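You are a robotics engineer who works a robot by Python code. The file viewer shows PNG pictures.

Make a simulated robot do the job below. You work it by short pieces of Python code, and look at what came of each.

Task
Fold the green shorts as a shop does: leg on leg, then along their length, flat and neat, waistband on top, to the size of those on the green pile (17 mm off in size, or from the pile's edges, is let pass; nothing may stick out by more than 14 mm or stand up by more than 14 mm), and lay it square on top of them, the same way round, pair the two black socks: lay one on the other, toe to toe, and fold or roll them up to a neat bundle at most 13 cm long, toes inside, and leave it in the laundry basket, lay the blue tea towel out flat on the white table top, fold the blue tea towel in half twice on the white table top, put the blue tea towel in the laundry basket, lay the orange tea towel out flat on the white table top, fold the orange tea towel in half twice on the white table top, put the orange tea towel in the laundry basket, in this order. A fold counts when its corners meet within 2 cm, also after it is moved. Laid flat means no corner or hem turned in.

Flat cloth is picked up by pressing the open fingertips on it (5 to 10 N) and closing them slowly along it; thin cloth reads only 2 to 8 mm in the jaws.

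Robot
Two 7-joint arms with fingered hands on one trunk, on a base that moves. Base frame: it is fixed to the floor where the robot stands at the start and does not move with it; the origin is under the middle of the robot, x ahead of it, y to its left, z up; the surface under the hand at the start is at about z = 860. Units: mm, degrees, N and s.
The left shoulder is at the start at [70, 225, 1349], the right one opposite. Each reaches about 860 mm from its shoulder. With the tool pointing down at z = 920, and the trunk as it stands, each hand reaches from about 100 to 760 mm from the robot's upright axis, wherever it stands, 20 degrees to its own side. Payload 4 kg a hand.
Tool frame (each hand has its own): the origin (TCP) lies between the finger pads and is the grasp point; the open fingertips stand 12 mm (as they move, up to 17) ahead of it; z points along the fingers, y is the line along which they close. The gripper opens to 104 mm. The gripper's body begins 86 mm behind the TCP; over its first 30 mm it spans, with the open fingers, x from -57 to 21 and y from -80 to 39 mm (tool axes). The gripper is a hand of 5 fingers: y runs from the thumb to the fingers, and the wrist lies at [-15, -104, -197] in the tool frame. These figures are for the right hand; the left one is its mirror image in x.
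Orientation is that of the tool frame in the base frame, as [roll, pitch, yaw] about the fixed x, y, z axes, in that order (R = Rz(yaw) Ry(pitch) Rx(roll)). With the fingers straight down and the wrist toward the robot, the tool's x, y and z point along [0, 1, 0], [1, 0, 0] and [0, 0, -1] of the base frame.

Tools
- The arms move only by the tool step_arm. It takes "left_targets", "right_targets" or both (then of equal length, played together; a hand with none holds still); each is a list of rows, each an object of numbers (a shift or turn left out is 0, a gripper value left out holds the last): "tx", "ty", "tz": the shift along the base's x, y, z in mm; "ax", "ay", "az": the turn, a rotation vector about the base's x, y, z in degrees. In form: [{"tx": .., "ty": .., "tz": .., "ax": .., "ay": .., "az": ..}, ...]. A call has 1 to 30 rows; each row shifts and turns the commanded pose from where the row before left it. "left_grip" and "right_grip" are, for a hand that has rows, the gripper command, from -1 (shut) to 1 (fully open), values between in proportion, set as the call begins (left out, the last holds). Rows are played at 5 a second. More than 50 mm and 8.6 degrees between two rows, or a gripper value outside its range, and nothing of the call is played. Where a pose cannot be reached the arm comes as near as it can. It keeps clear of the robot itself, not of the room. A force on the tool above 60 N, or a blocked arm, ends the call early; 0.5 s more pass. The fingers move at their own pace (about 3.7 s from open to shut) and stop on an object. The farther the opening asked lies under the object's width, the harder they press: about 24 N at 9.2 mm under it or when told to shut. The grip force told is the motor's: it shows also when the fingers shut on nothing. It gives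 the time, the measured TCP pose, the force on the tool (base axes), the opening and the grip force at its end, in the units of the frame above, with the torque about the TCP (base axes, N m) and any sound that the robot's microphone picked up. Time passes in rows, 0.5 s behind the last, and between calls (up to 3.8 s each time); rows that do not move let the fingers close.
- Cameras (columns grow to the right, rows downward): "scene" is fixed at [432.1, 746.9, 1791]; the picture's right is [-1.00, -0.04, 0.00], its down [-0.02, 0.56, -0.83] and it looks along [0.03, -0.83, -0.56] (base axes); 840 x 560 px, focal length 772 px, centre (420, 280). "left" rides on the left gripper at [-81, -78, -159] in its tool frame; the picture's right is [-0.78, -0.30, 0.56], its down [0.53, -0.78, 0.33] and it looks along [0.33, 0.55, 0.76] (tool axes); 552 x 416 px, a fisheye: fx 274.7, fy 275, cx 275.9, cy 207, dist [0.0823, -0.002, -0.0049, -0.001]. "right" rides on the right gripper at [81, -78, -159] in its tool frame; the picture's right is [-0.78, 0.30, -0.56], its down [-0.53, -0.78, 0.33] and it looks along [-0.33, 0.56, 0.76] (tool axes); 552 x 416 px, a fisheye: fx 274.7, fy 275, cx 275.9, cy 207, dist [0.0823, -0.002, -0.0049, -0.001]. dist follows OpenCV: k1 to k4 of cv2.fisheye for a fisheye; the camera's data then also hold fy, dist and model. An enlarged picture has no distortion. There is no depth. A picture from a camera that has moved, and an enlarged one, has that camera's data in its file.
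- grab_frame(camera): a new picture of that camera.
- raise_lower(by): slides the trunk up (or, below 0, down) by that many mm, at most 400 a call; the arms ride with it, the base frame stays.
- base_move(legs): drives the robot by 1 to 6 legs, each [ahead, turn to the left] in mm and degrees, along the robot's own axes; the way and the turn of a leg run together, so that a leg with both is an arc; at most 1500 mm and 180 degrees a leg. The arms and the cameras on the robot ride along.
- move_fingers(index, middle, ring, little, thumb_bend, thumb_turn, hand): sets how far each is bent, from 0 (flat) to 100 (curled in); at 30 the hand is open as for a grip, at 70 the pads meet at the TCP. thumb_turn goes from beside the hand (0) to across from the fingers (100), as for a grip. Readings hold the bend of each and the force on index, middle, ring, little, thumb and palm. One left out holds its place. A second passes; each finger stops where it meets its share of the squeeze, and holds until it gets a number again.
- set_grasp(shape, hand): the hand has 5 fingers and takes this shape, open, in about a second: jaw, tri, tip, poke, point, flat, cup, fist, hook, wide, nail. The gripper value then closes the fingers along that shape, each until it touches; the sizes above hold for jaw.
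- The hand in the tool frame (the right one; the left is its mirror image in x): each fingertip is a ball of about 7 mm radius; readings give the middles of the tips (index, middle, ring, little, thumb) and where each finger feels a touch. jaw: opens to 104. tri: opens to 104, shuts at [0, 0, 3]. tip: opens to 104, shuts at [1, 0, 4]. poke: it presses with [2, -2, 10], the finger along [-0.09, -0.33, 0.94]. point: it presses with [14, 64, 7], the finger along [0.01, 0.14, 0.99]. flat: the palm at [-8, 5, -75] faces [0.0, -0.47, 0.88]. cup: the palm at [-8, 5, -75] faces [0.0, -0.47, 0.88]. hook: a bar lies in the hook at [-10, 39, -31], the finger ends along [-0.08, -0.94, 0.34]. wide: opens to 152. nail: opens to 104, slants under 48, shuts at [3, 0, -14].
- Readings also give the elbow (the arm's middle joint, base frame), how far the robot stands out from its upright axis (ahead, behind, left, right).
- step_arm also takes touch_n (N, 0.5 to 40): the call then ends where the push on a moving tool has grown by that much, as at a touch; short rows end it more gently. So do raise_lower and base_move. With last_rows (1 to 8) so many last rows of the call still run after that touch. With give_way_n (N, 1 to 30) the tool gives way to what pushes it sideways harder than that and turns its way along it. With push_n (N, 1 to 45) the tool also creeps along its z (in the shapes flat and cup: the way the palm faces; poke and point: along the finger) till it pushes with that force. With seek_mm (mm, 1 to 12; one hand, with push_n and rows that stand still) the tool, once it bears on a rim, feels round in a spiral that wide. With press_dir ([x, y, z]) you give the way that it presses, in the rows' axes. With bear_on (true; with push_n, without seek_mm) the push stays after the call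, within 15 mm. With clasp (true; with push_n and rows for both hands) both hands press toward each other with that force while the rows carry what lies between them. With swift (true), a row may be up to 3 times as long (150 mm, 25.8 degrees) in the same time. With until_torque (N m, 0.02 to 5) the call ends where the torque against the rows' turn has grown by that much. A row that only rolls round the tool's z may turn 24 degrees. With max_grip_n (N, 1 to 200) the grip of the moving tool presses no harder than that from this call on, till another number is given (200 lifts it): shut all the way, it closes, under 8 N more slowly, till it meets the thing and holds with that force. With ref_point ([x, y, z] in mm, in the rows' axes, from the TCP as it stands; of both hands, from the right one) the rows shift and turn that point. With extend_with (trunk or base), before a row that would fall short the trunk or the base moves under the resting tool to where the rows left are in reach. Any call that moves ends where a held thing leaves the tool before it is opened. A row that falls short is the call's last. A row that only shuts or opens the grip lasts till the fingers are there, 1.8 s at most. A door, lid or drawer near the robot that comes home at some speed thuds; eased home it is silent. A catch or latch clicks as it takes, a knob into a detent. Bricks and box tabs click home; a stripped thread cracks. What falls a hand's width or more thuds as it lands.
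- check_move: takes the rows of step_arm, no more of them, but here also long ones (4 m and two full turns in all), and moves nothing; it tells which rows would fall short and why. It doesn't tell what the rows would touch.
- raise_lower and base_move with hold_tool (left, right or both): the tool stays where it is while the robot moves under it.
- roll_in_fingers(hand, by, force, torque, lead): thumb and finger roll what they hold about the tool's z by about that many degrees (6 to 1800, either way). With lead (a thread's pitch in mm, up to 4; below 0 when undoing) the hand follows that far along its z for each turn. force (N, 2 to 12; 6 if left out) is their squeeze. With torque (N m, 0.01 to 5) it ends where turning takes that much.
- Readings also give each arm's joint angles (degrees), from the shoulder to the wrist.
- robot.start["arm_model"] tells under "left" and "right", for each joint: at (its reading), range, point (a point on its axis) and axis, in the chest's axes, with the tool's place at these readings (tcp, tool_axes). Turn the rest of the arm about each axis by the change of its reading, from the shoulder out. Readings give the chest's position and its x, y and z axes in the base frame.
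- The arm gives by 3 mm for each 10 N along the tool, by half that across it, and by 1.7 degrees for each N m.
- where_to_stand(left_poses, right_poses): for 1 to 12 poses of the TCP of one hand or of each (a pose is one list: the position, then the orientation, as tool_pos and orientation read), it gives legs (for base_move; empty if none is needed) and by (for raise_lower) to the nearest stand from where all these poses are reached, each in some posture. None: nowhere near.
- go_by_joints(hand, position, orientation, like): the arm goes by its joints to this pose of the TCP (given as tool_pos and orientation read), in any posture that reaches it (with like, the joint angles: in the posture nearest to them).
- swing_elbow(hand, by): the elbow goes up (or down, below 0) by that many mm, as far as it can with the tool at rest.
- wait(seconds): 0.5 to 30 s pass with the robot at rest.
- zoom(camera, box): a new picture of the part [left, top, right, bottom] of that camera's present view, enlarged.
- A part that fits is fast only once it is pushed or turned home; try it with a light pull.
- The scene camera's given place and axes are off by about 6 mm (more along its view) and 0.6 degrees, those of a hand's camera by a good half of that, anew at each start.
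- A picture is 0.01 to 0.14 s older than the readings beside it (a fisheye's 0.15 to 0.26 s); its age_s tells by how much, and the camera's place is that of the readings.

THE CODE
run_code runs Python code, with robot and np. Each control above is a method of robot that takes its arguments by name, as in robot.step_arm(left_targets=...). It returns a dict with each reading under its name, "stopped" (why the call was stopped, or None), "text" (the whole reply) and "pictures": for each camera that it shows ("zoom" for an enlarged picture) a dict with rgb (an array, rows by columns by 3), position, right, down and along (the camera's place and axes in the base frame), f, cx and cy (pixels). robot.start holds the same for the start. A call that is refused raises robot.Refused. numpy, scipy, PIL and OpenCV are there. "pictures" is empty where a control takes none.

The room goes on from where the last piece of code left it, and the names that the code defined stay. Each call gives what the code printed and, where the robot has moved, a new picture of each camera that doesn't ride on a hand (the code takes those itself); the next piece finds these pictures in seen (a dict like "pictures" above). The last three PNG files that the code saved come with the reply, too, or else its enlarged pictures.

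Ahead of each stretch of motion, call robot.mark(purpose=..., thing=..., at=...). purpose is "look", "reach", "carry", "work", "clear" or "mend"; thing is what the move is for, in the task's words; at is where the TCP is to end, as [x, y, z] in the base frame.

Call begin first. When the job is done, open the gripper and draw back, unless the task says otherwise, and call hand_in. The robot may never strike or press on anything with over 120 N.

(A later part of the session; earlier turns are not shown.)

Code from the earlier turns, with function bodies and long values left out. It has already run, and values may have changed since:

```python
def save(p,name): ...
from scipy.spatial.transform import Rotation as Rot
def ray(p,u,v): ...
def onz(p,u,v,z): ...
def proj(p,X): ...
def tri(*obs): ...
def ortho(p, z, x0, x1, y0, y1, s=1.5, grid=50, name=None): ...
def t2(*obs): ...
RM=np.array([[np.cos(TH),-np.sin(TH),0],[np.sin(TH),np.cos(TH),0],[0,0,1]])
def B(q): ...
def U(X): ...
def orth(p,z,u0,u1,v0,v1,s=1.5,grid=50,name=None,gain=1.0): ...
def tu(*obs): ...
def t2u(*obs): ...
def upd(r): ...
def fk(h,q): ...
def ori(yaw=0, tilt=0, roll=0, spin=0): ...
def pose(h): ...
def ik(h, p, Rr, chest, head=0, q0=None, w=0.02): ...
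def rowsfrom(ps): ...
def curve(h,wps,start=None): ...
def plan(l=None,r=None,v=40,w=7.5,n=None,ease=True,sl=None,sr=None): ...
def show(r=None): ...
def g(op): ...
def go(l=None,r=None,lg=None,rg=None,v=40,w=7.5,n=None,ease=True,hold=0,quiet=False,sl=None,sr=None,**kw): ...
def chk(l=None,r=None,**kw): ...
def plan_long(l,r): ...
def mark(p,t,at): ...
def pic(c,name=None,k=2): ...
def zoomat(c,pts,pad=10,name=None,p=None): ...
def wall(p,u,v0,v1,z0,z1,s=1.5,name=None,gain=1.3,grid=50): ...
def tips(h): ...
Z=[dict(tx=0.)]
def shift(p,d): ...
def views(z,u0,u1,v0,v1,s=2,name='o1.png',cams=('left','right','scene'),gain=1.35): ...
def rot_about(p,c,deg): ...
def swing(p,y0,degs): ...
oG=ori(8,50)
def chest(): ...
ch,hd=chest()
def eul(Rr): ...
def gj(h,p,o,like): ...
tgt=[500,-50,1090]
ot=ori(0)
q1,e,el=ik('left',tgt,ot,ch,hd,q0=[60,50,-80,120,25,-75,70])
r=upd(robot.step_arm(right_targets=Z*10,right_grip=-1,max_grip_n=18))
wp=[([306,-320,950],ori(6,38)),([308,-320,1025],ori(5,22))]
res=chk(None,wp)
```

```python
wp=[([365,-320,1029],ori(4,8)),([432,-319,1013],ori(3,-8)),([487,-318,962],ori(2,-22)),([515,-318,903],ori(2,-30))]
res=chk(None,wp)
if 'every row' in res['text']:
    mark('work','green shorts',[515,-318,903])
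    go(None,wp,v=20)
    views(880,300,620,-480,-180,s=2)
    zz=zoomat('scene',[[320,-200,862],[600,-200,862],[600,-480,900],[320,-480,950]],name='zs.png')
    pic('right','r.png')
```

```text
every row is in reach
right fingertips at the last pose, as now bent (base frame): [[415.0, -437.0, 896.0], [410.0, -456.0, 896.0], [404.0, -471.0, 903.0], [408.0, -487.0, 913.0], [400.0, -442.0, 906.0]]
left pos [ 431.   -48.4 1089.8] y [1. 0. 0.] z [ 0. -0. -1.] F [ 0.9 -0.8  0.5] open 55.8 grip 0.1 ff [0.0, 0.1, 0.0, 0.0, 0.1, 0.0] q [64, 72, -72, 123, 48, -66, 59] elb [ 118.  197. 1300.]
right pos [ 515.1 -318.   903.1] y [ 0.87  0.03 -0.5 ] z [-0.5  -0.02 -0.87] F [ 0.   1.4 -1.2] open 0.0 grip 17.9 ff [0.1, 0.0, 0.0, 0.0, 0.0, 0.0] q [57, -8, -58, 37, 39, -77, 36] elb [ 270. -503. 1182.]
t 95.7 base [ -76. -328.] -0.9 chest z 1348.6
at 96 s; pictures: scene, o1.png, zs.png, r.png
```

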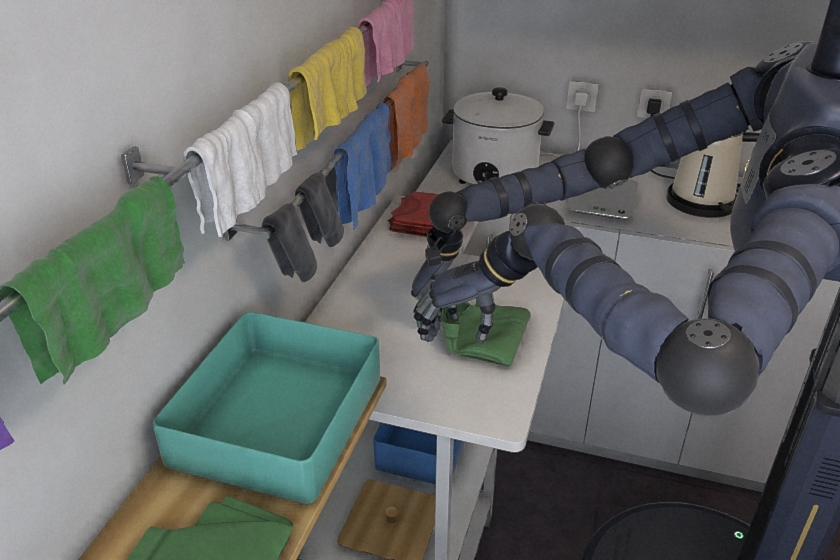

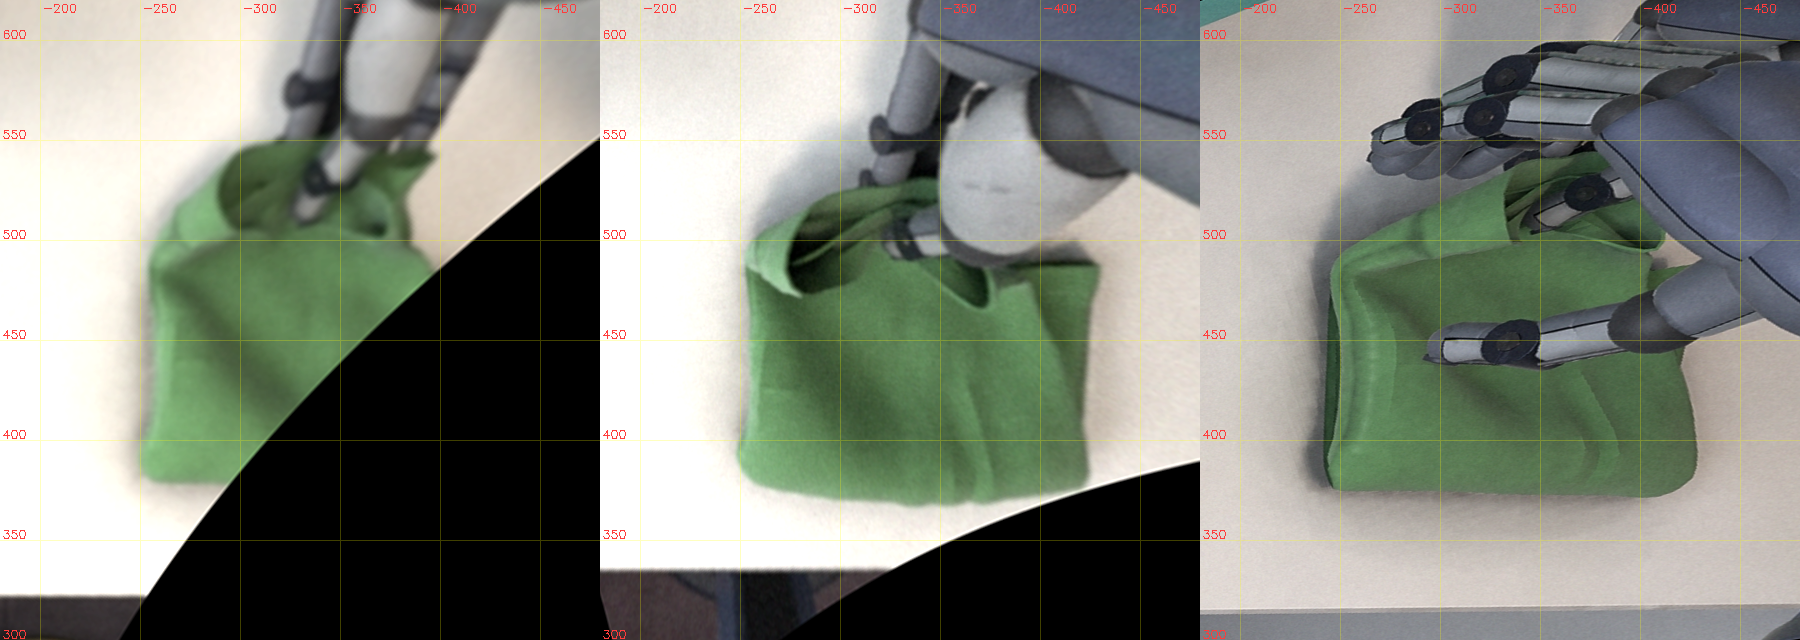

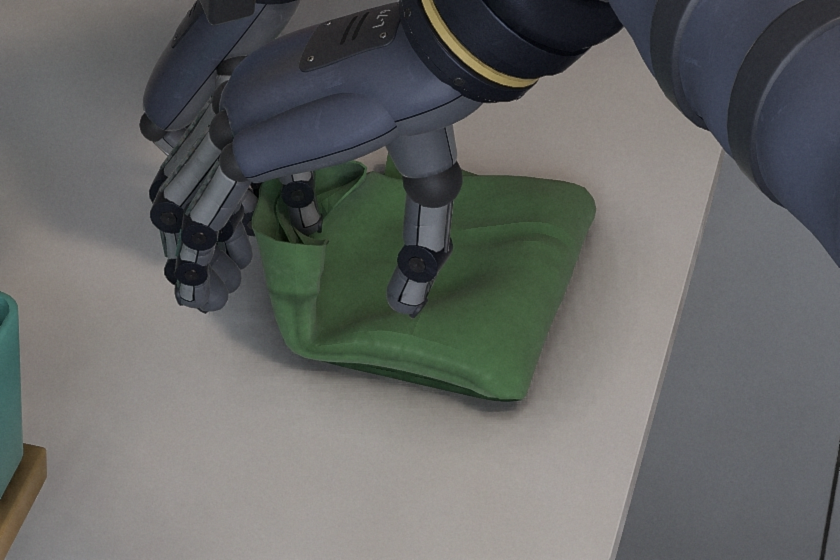

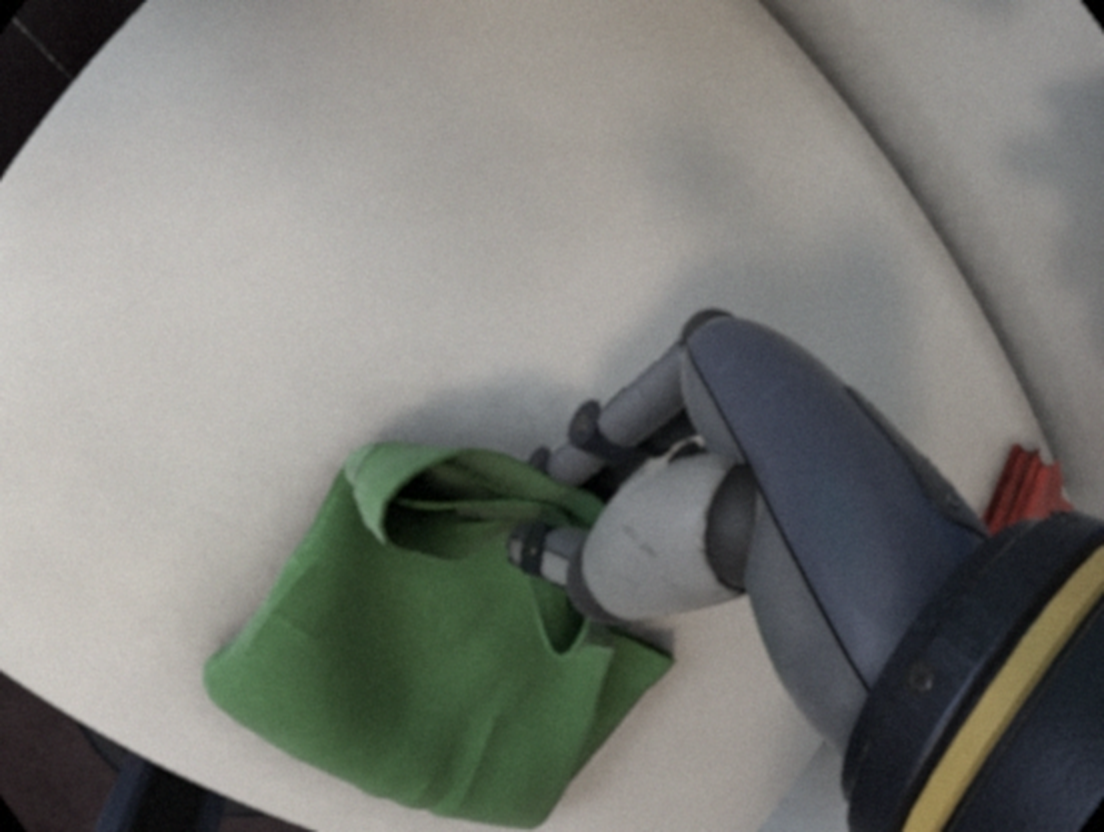

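```python
mark('clear','green shorts',[560,-318,960])
go(None,[([532,-318,903],ori(2,-22))],rg=g(34),n=6,ease=False,quiet=True)
go(None,[([560,-318,897],ori(2,-8)),([578,-318,893],ori(2,0)),([575,-322,925],ori(2,0)),([520,-340,1000],ori(2,0))],v=16)
views(880,300,620,-480,-180,s=2)
zz=zoomat('scene',[[320,-200,862],[600,-200,862],[600,-480,900],[320,-480,950]],name='zs.png')
pic('right','r.png')
```

```text
left pos [ 430.9  -48.4 1089.9] y [1. 0. 0.] z [ 0. -0. -1.] F [ 1.2 -0.6  0.3] open 55.8 grip 0.1 ff [0.1, 0.0, 0.1, 0.0, 0.0, 0.0] q [64, 72, -72, 123, 48, -66, 59] elb [ 117.  198. 1300.]
right pos [ 519.9 -340.6 1000.7] y [ 1.    0.04 -0.  ] z [-0.  0. -1.] F [-1.   1.  -0.6] open 33.3 grip 0.1 ff [0.1, 0.0, 0.0, 0.0, 0.0, 0.1] q [60, 16, -76, 87, 27, -77, 66] elb [ 270. -635. 1190.]
t 100.3 base [ -76. -328.] -0.9 chest z 1348.0
at 100 s; pictures: scene, o1.png, zs.png, r.png
```

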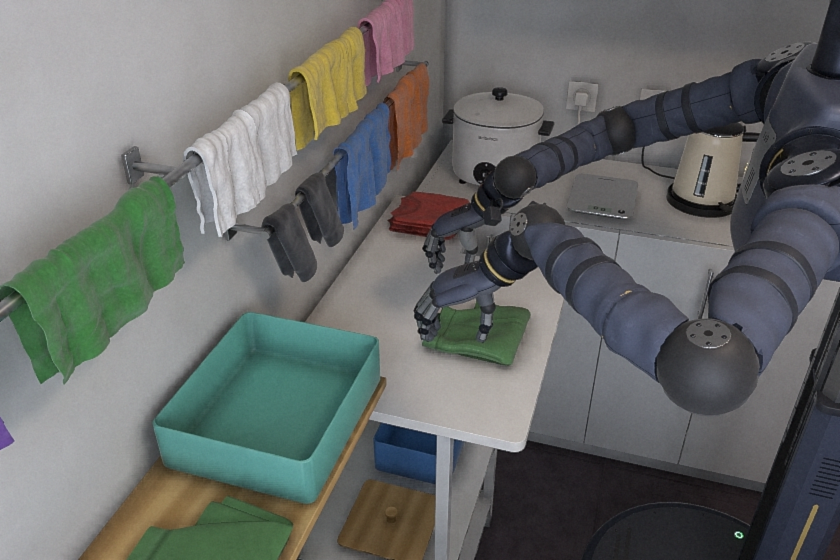

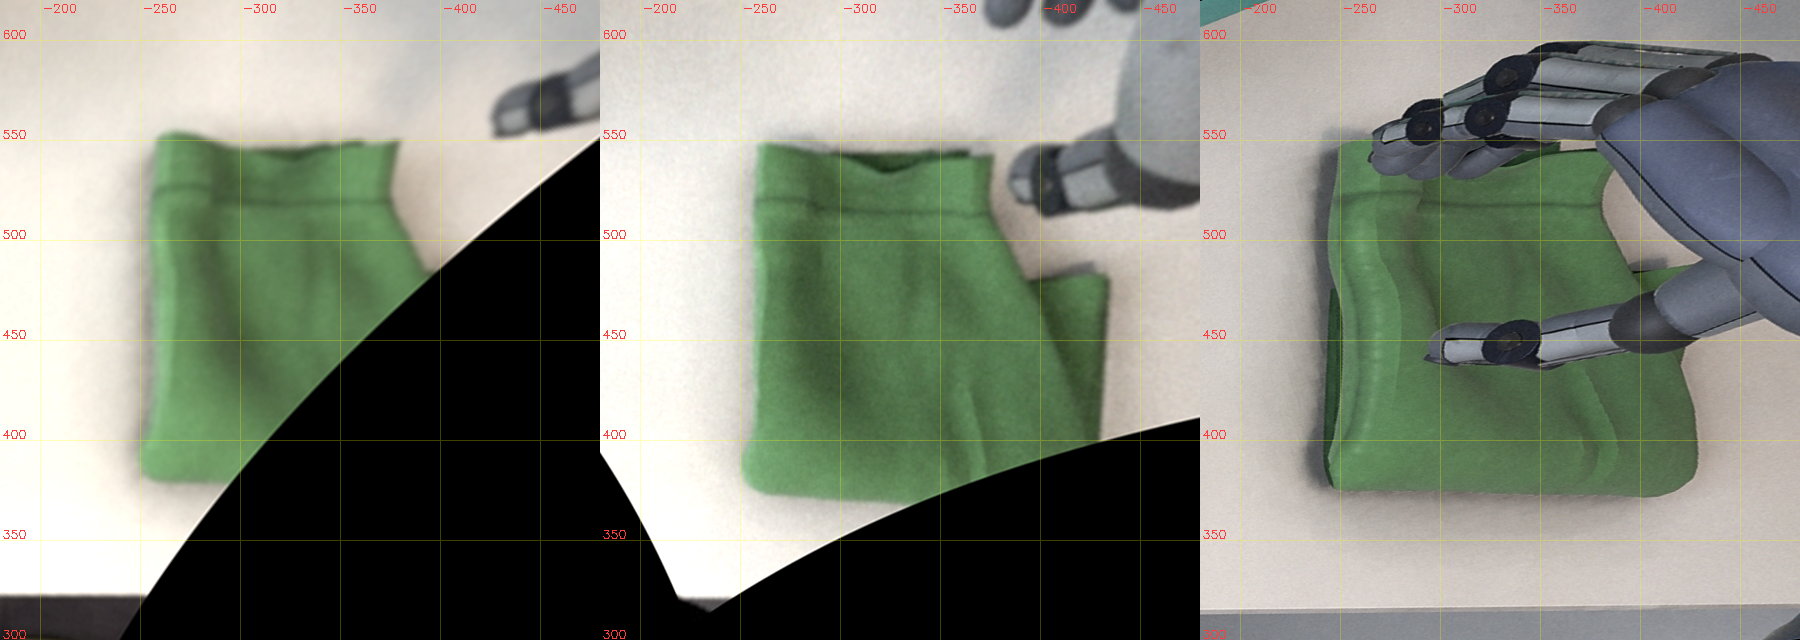

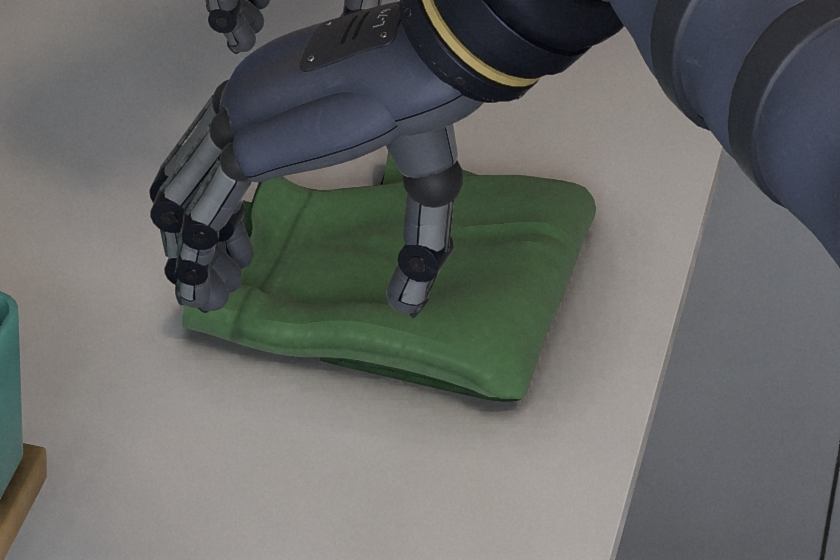

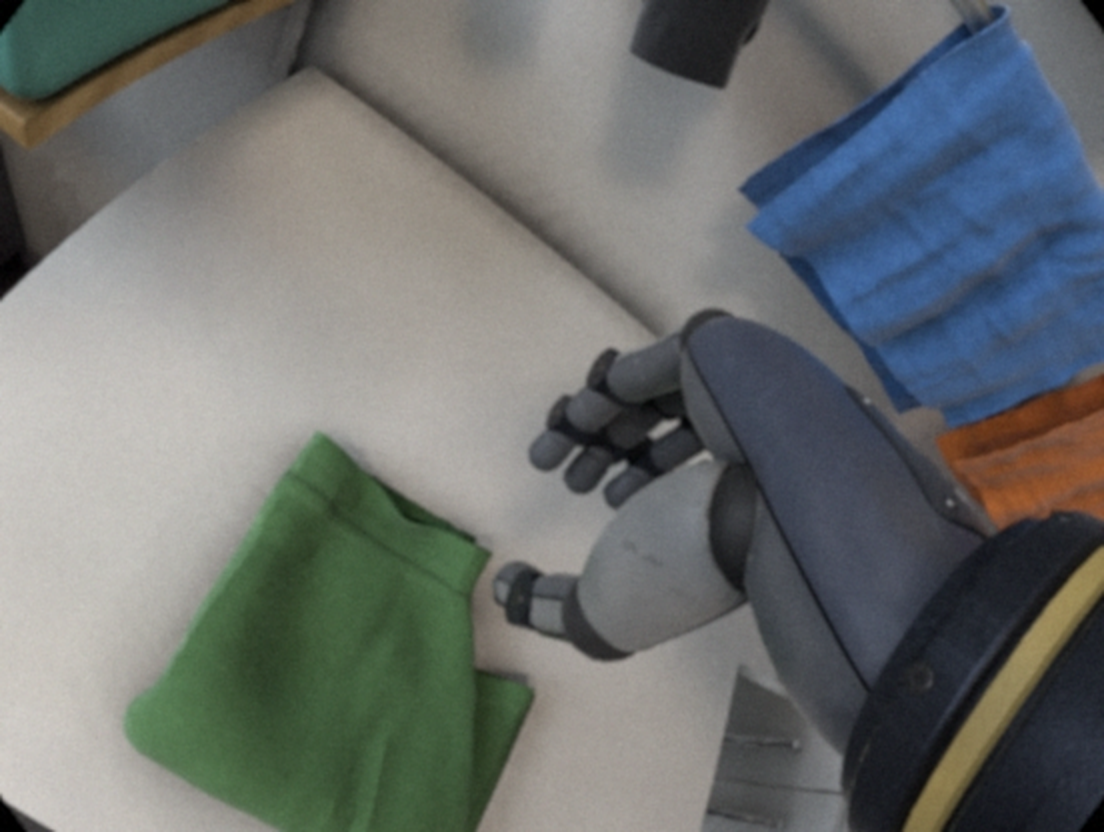

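```python
def oriS(yaw,tilt,sp):
    # spin about closing axis (tool y); sp>0 turns fingers toward tool +x
    return ori(yaw,tilt)@Rot.from_euler('y',sp,degrees=True).as_matrix()
oLg=oriS(0,52,-24); oRg=oriS(0,52,24)
print(oLg[:,2],oRg[:,2])
lw=[([370,-70,1020],oriS(0,20,-10)),([300,-110,950],oriS(0,42,-20))]
rw=[([474,-330,940],ori(0)),([470,-328,884],ori(0))]
res=chk(lw+[([300,-110,950],None)]*2+[([262,-200,900],oLg),([262,-278,882],oLg),([306,-278,872],oLg)],rw+[[382,-328,880],[382,-335,915],([290,-400,925],oriS(0,30,15)),([258,-395,882],oRg),([306,-395,872],oRg)])
if 'every row' in res['text']:
    mark('work','green shorts',[382,-328,878])
    go(lw,rw,rg=g(76),v=30,quiet=True)
    r=upd(robot.step_arm(right_targets=Z*4,push_n=4)); show(r)
    p=pose('right')[0]
    go(None,[p+[-88,0,0]],v=16,push_n=4)
    views(880,260,560,-480,-180,s=2)
```

```text
[ 0.71988364 -0.40673664 -0.56243474] [ 0.71988364  0.40673664 -0.56243474]
every row is in reach
left fingertips at the last pose, as now bent (base frame): [[240.0, -363.0, 899.0], [250.0, -349.0, 895.0], [256.0, -334.0, 893.0], [260.0, -315.0, 898.0], [201.0, -346.0, 842.0]]
right fingertips at the last pose, as now bent (base frame): [[206.0, -459.0, 890.0], [208.0, -476.0, 886.0], [205.0, -492.0, 884.0], [198.0, -509.0, 888.0], [177.0, -457.0, 850.0]]
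left pos [ 299.5 -109.7  950. ] y [0.74 0.   0.67] z [ 0.63 -0.34 -0.7 ] F [3.1 2.2 1.1] open 55.8 grip 0.2 ff [0.1, 0.0, 0.0, 0.1, 0.1, 0.0] q [13, 70, -86, 119, -80, -61, 144] elb [  36.  195. 1220.]
right pos [ 470.1 -327.2  881.2] y [ 1.  0. -0.] z [-0.  0. -1.] F [0.5 1.3 1.7] open 76.5 grip 0.0 ff [0.1, 0.1, 0.0, 0.0, 0.1, 0.1] q [48, 13, -82, 82, 14, -70, 76] elb [ 234. -618. 1134.]
t 103.4 base [ -76. -328.] -0.9 chest z 1348.5
left pos [ 299.5 -109.7  950. ] y [0.74 0.   0.67] z [ 0.63 -0.34 -0.7 ] F [3.2 2.3 1.1] open 55.8 grip 0.1 ff [0.1, 0.0, 0.0, 0.1, 0.0, 0.0] q [13, 70, -86, 119, -80, -61, 144] elb [  36.  195. 1220.]
right pos [ 381.7 -327.5  877.6] y [ 1.  0. -0.] z [-0.  0. -1.] F [2.9 1.  4.1] open 74.2 grip 0.0 ff [0.0, 0.1, 0.0, 0.1, 0.0, 0.0] q [41, 18, -84, 98, 6, -80, 82] elb [ 200. -642. 1108.]
t 105.3 base [ -76. -328.] -0.9 chest z 1348.6
at 105 s; pictures: scene, o1.png
```

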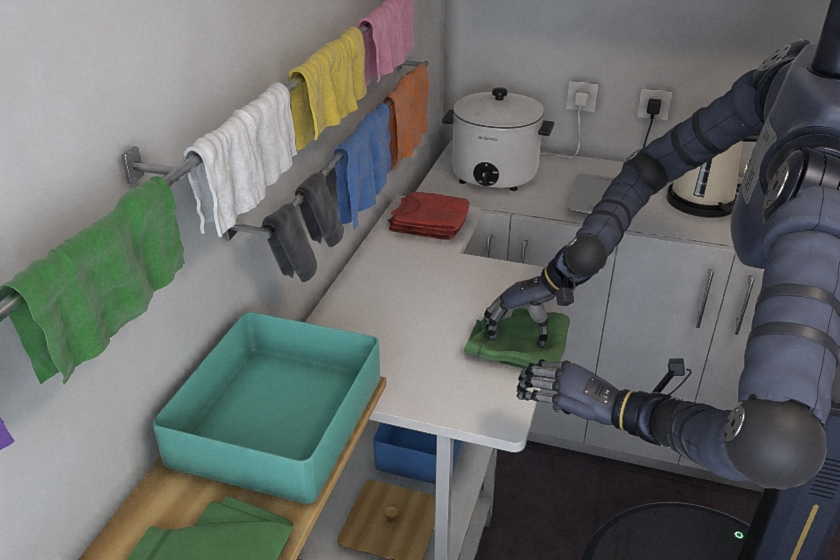

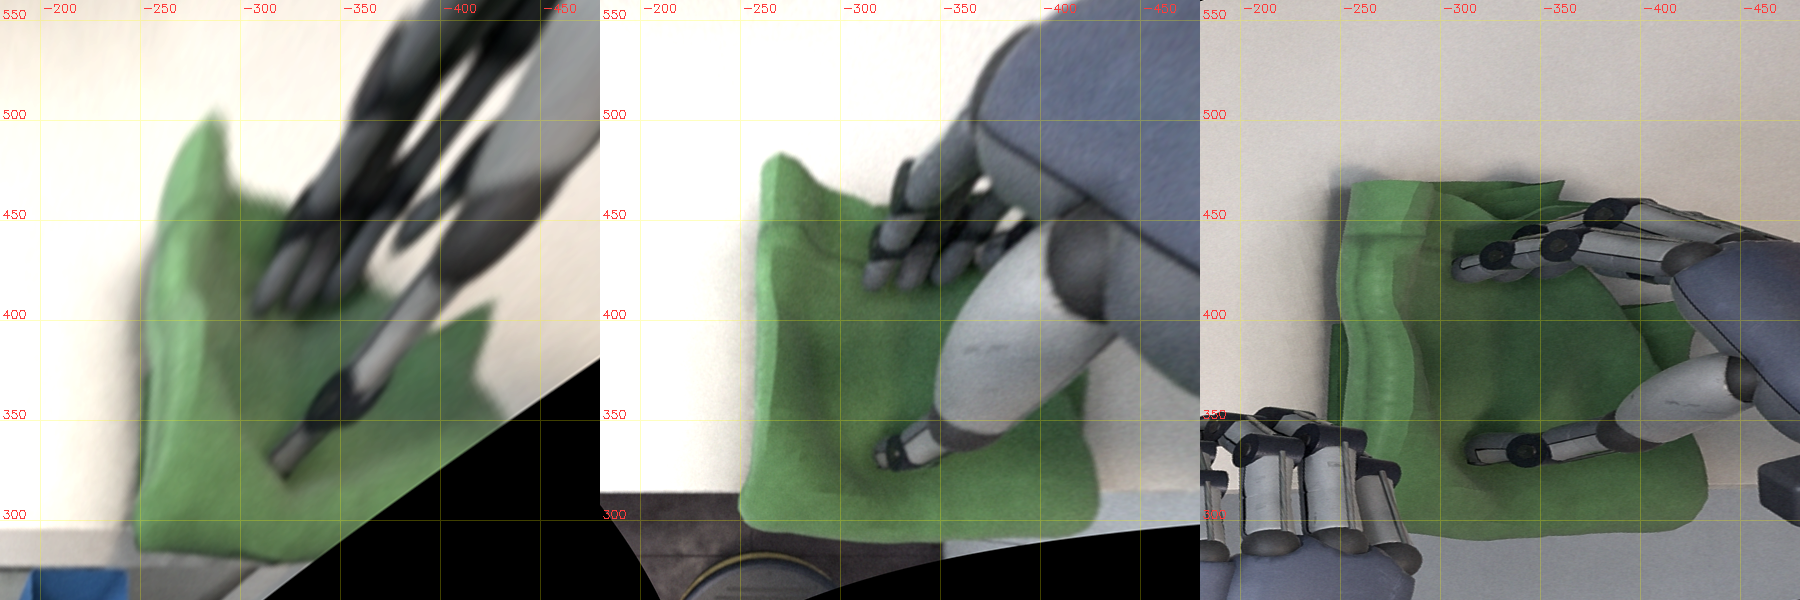

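```python
show()
p=pose('right')[0]
mark('work','green shorts',p+[-9,0,0])
go(None,[p+[-9,0,0]],n=2,push_n=4,quiet=True)
lw=[([295,-125,945],None),([262,-200,905],oLg),([256,-276,884],oLg)]
rw=[([372,-332,918],ori(0)),([290,-405,930],oriS(0,30,15)),([254,-398,884],oRg)]
res=chk(lw,rw)
if 'every row' in res['text']:
    mark('reach','green shorts',[256,-276,884])
    go(lw,rw,v=35,quiet=True)
    upd(robot.set_grasp(shape='tip',hand='left')); r=upd(robot.set_grasp(shape='tip',hand='right')); show(r)
    print(tips('left'),tips('right'))
    zz=zoomat('scene',[[200,-200,862],[520,-200,862],[520,-480,900],[200,-480,950]],name='zs.png')
    pic('left','l.png');pic('right','r.png')
```

```text
left pos [ 299.5 -109.7  950. ] y [0.74 0.   0.67] z [ 0.63 -0.34 -0.7 ] F [3.2 2.3 1.1] open 55.8 grip 0.1 ff [0.1, 0.0, 0.0, 0.1, 0.0, 0.0] q [13, 70, -86, 119, -80, -61, 144] elb [  36.  195. 1220.]
right pos [ 381.7 -327.5  877.6] y [ 1.  0. -0.] z [-0.  0. -1.] F [2.9 1.  4.1] open 74.2 grip 0.0 ff [0.0, 0.1, 0.0, 0.1, 0.0, 0.0] q [41, 18, -84, 98, 6, -80, 82] elb [ 200. -642. 1108.]
t 105.3 base [ -76. -328.] -0.9 chest z 1348.6
every row is in reach
left fingertips at the last pose, as now bent (base frame): [[193.0, -348.0, 911.0], [202.0, -334.0, 907.0], [209.0, -319.0, 905.0], [212.0, -300.0, 910.0], [153.0, -331.0, 854.0]]
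right fingertips at the last pose, as now bent (base frame): [[167.0, -453.0, 917.0], [168.0, -469.0, 913.0], [166.0, -485.0, 911.0], [155.0, -502.0, 913.0], [113.0, -443.0, 844.0]]
left pos [ 256.8 -276.2  883.9] y [ 0.62 -0.    0.79] z [ 0.72 -0.41 -0.56] F [2.7 4.1 0.9] open 97.9 grip 0.1 ff [0.0, 0.0, 0.0, 0.0, 0.1, 0.0] q [8, 38, -90, 98, -94, -72, 136] elb [  39.   78. 1078.]
right pos [ 253.3 -398.7  881.8] y [ 0.62 -0.    0.79] z [ 0.72  0.41 -0.56] F [-0.5  2.1  4.5] open 91.4 grip 0.1 ff [0.0, 0.0, 0.0, 0.1, 0.0, 0.1] q [17, 38, -103, 98, -89, -78, 138] elb [  63. -745. 1086.]
t 110.9 base [ -76. -328.] -0.9 chest z 1348.5
[[ 295.  -276.8  930.1]
 [ 223.3 -248.6  905.2]
 [ 220.9 -230.8  903.3]
 [ 219.6 -218.5  903.5]
 [ 221.1 -276.6  837.4]] [[ 291.3 -398.3  927.3]
 [ 222.1 -425.1  901.5]
 [ 218.6 -443.1  899.6]
 [ 217.7 -455.2  897.3]
 [ 217.4 -398.   835.1]]
at 112 s; pictures: scene, zs.png, l.png, r.png
```

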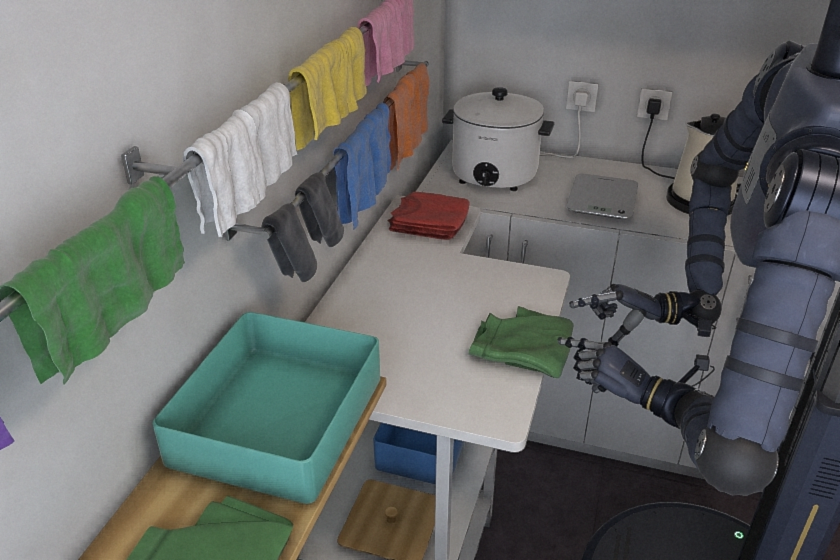

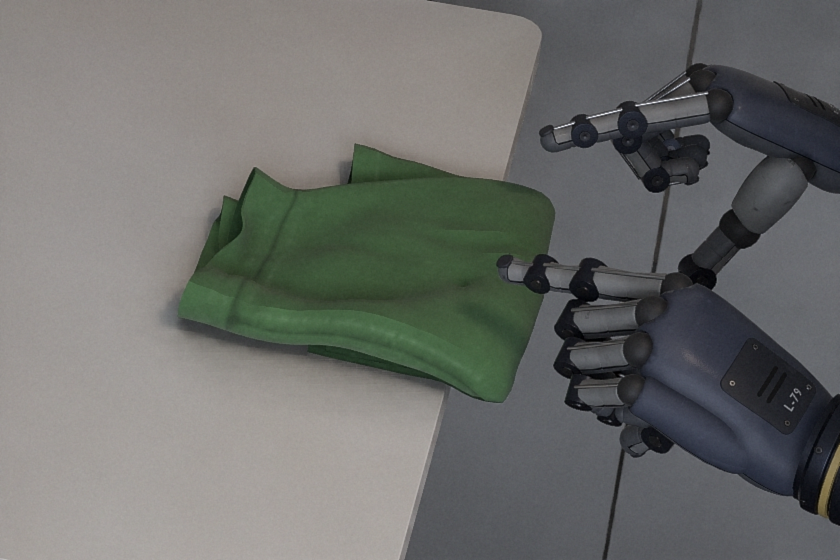

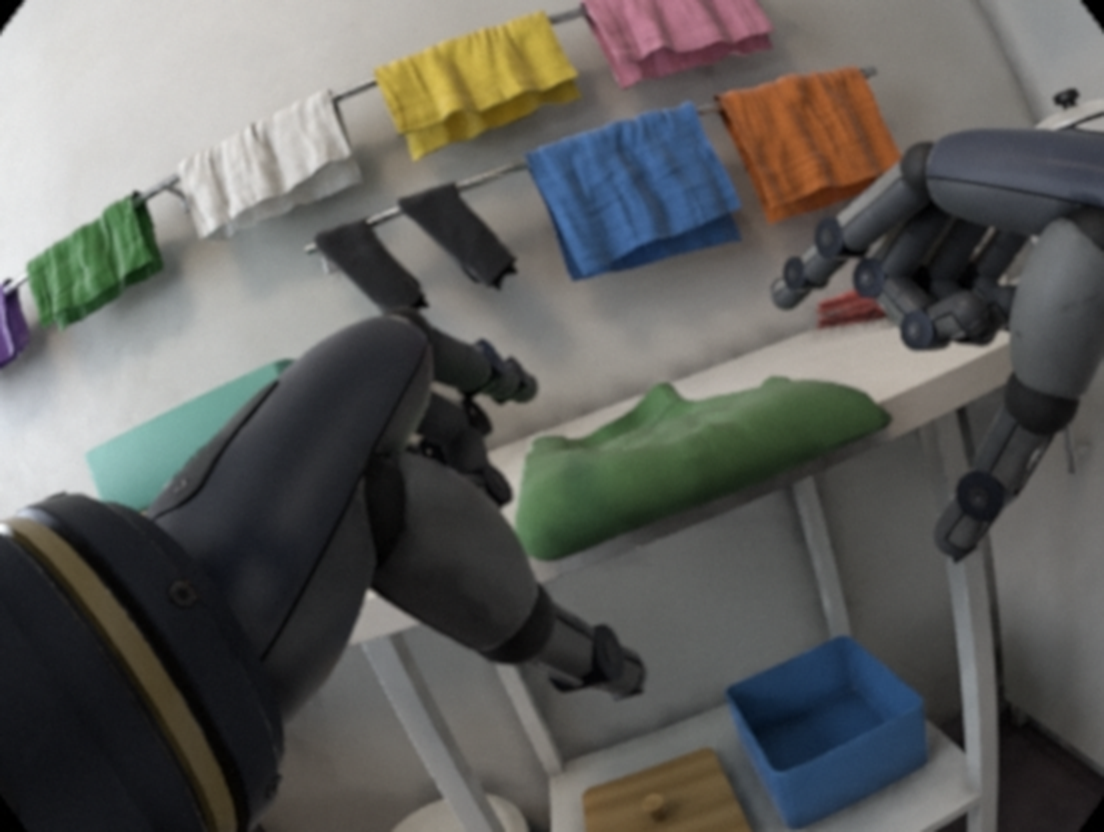

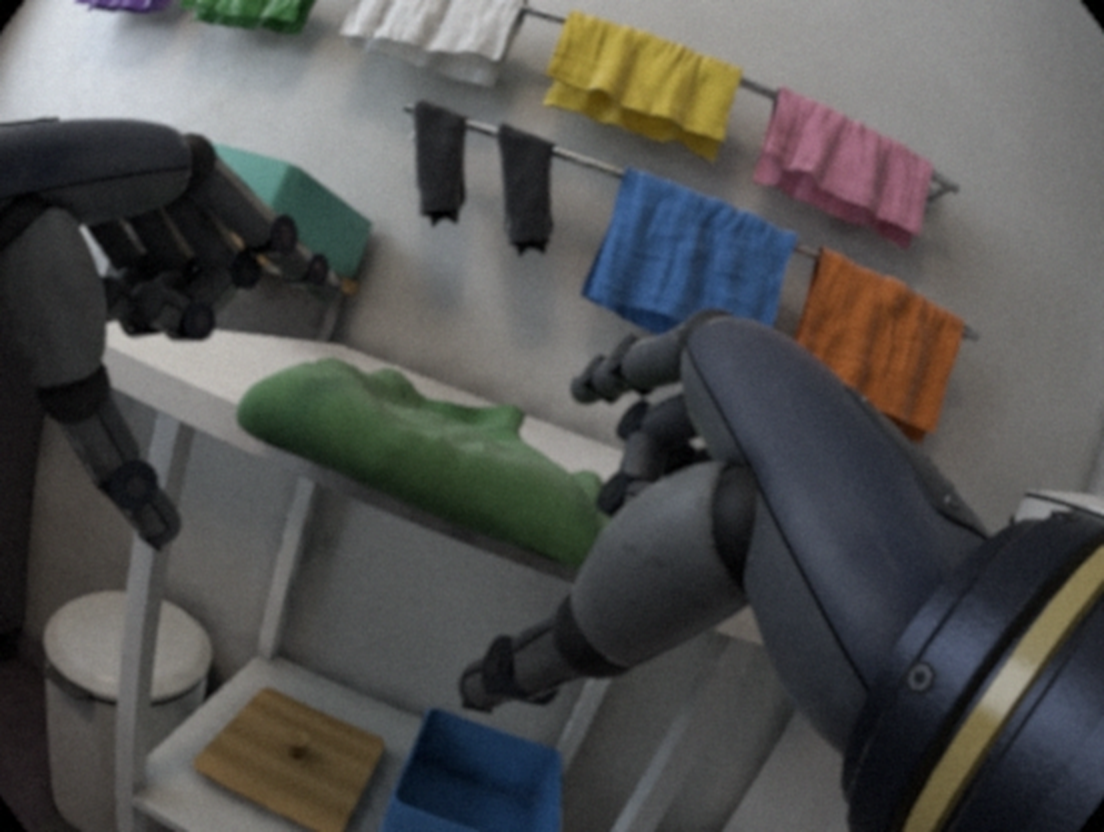

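```python
views(872,250,520,-480,-200,s=3,cams=('scene',))
show()
```

```text
left pos [ 256.8 -276.2  883.9] y [ 0.62 -0.    0.79] z [ 0.72 -0.41 -0.56] F [2.7 4.1 0.9] open 97.9 grip 0.1 ff [0.0, 0.0, 0.0, 0.0, 0.1, 0.0] q [8, 38, -90, 98, -94, -72, 136] elb [  39.   78. 1078.]
right pos [ 253.3 -398.7  881.8] y [ 0.62 -0.    0.79] z [ 0.72  0.41 -0.56] F [-0.5  2.1  4.5] open 91.4 grip 0.1 ff [0.0, 0.0, 0.0, 0.1, 0.0, 0.1] q [17, 38, -103, 98, -89, -78, 138] elb [  63. -745. 1086.]
t 110.9 base [ -76. -328.] -0.9 chest z 1348.5
at 114 s; pictures: o1.png
```

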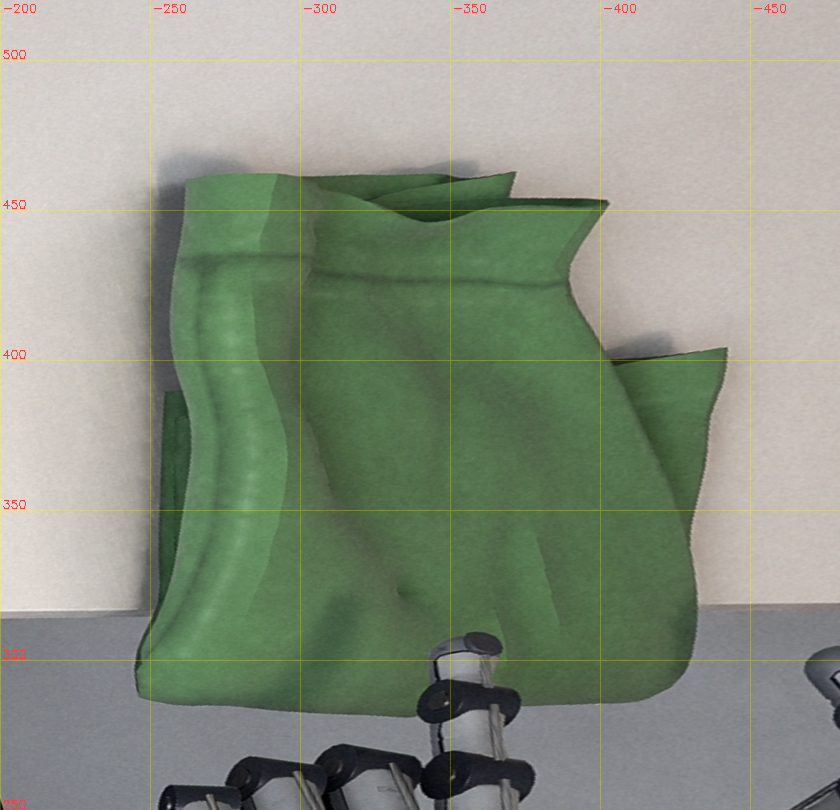

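```python
lw=[([283,-276,876],oLg),([308,-276,872],oLg)]
rw=[([283,-394,876],oRg),([308,-393,872],oRg)]
res=chk(lw,rw)
if 'every row' in res['text']:
    mark('reach','green shorts',[308,-276,872])
    go(lw,rw,lg=g(60),rg=g(60),v=12,quiet=True)
    r=upd(robot.step_arm(left_targets=Z*10,right_targets=Z*10,left_grip=-1,right_grip=-1,max_grip_n=20)); show(r)
    print(tips('left'),tips('right'))
    zz=zoomat('scene',[[240,-200,862],[500,-200,862],[500,-480,900],[240,-480,900]],name='zs.png')
    pic('left','l.png');pic('right','r.png')
```

```text
every row is in reach
left fingertips at the last pose, as now bent (base frame): [[259.0, -359.0, 918.0], [198.0, -313.0, 893.0], [200.0, -295.0, 891.0], [202.0, -283.0, 891.0], [188.0, -339.0, 825.0]]
right fingertips at the last pose, as now bent (base frame): [[229.0, -470.0, 918.0], [152.0, -478.0, 893.0], [145.0, -495.0, 892.0], [139.0, -506.0, 891.0], [157.0, -451.0, 825.0]]
left pos [ 307.6 -277.2  873.4] y [0.61 0.   0.79] z [ 0.72 -0.41 -0.56] F [1.7 1.6 4. ] open 0.0 grip 19.9 ff [0.0, 0.0, 0.1, 0.0, 0.0, 0.0] q [13, 36, -89, 93, -90, -68, 140] elb [  65.   68. 1077.]
right pos [ 308.5 -392.5  873.6] y [0.61 0.   0.79] z [ 0.72  0.4  -0.56] F [1.2 2.9 5.7] open 0.0 grip 20.2 ff [0.0, 0.0, 0.0, 0.0, 0.0, 0.0] q [21, 35, -100, 93, -86, -73, 140] elb [  86. -733. 1085.]
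t 122.2 base [ -76. -328.] -0.9 chest z 1348.9
[[ 313.2 -281.3  875.2]
 [ 266.7 -245.   903.1]
 [ 265.1 -227.3  900.5]
 [ 265.2 -214.3  899.6]
 [ 302.4 -278.5  861.7]] [[ 315.9 -390.   875.8]
 [ 268.3 -424.   903.8]
 [ 267.2 -441.5  901. ]
 [ 265.3 -454.4  900.1]
 [ 304.1 -391.3  863.3]]
at 122 s; pictures: scene, zs.png, l.png, r.png
```

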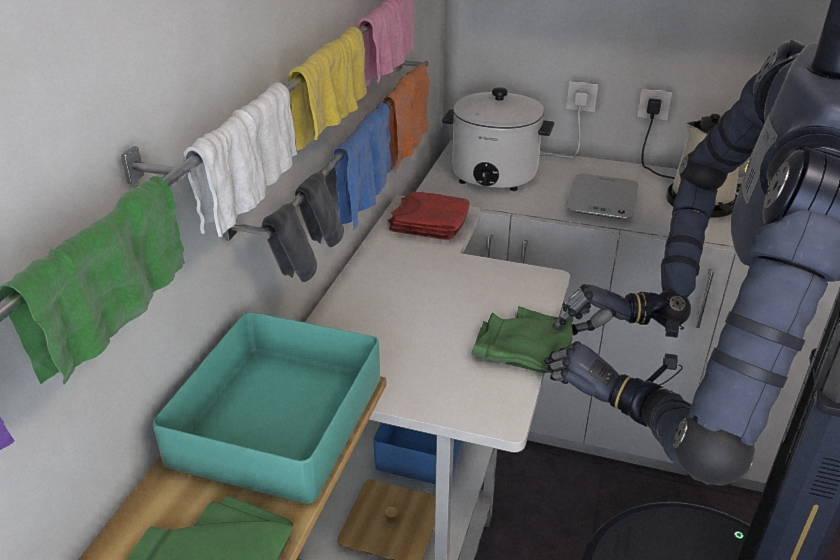

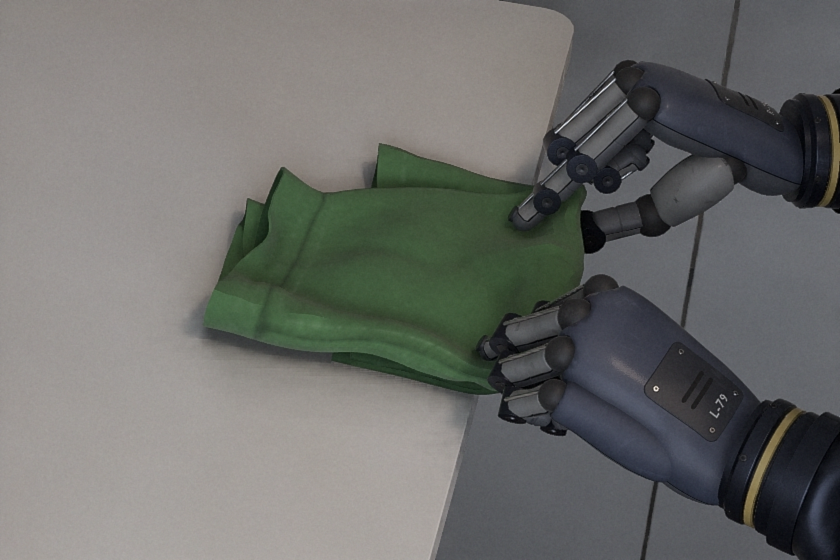

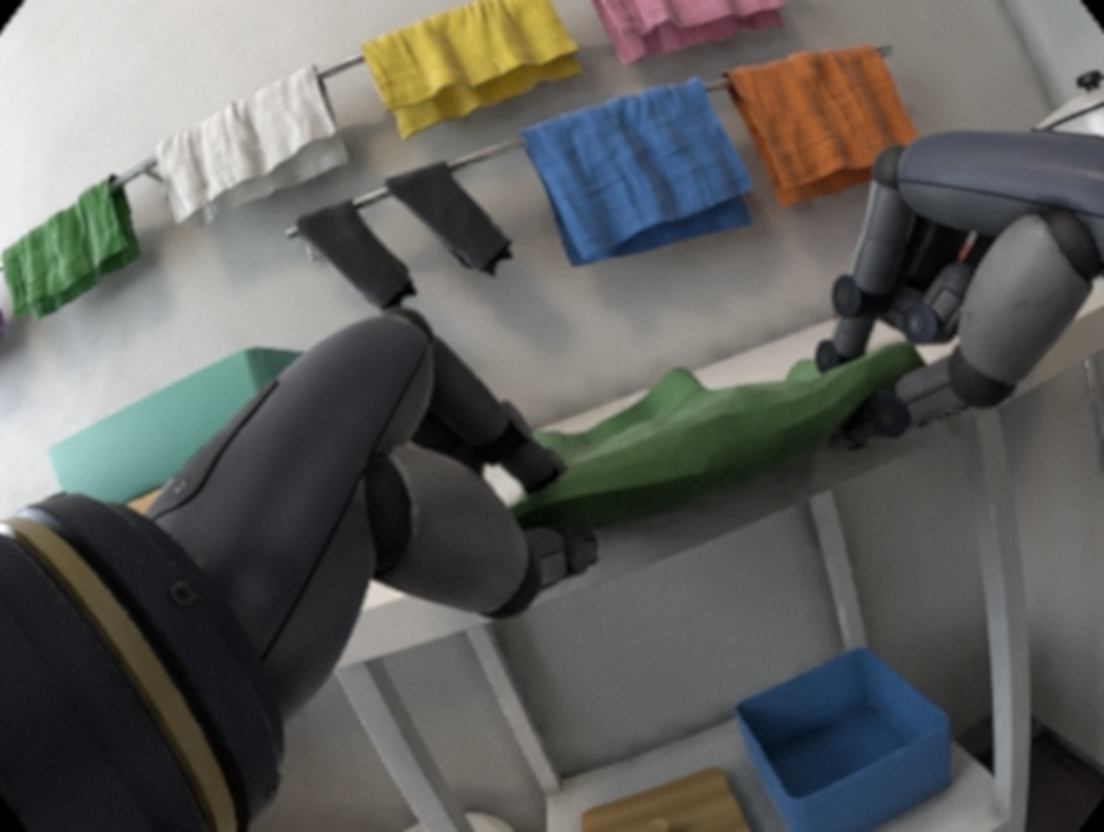

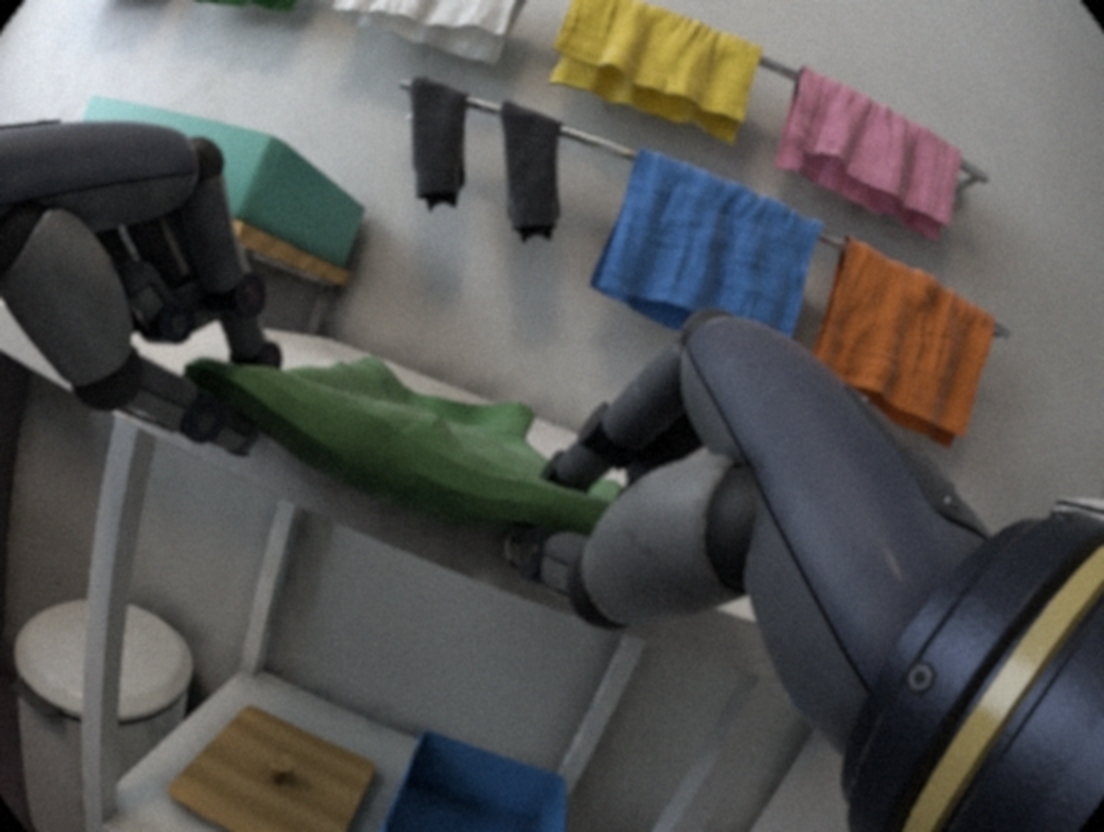

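```python
pl,pr=pose('left')[0],pose('right')[0]
oLc=oriS(0,45,-24); oRc=oriS(0,45,24)
def pair(u,vc,z,t=45,yaw=0,sep=115.3):
    d=Rot.from_euler('z',yaw,degrees=True).apply([0,sep/2,0]); c=np.array([u,vc,z],float)
    return (c+d,oriS(yaw,t,-24)),(c-d,oriS(yaw,t,24))
def pairs(L_): 
    x=[pair(*a) for a in L_]; return [a for a,b in x],[b for a,b in x]
vc=(pl[1]+pr[1])/2
lw,rw=pairs([(325,vc,920,52),(385,vc,1020,48),(400,vc,1165,45)])
res=chk(lw,rw)
if 'every row' in res['text']:
    mark('carry','green shorts',[400,-277,1165])
    go(lw,rw,v=22)
    zz=zoomat('scene',[[250,-200,950],[520,-200,950],[520,-480,1220],[250,-480,1220]],name='zs.png')
    pic('left','l.png');pic('right','r.png')
```

```text
every row is in reach
left fingertips at the last pose, as now bent (base frame): [[317.0, -379.0, 1165.0], [285.0, -332.0, 1198.0], [288.0, -315.0, 1196.0], [291.0, -302.0, 1195.0], [305.0, -372.0, 1152.0]]
right fingertips at the last pose, as now bent (base frame): [[288.0, -484.0, 1165.0], [236.0, -506.0, 1198.0], [231.0, -523.0, 1196.0], [226.0, -535.0, 1195.0], [275.0, -482.0, 1154.0]]
left pos [ 400.2 -276.2 1164.1] y [ 0.7  -0.01  0.71] z [ 0.65 -0.41 -0.64] F [ 2.4  1.7 -1.4] open 0.0 grip 19.7 ff [0.0, 0.2, 0.0, 0.2, 0.1, 0.0] q [40, 49, -73, 140, -28, -66, 94] elb [ 159.  124. 1175.]
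right pos [ 399.7 -392.6 1163.6] y [0.71 0.   0.71] z [ 0.65  0.4  -0.65] F [0.7 2.6 1.3] open 0.0 grip 20.0 ff [0.0, 0.0, 0.1, 0.0, 0.1, 0.1] q [52, 48, -84, 139, -27, -68, 101] elb [ 170. -796. 1205.]
t 125.9 base [ -76. -328.] -0.9 chest z 1348.7
at 127 s; pictures: scene, zs.png, l.png, r.png
```

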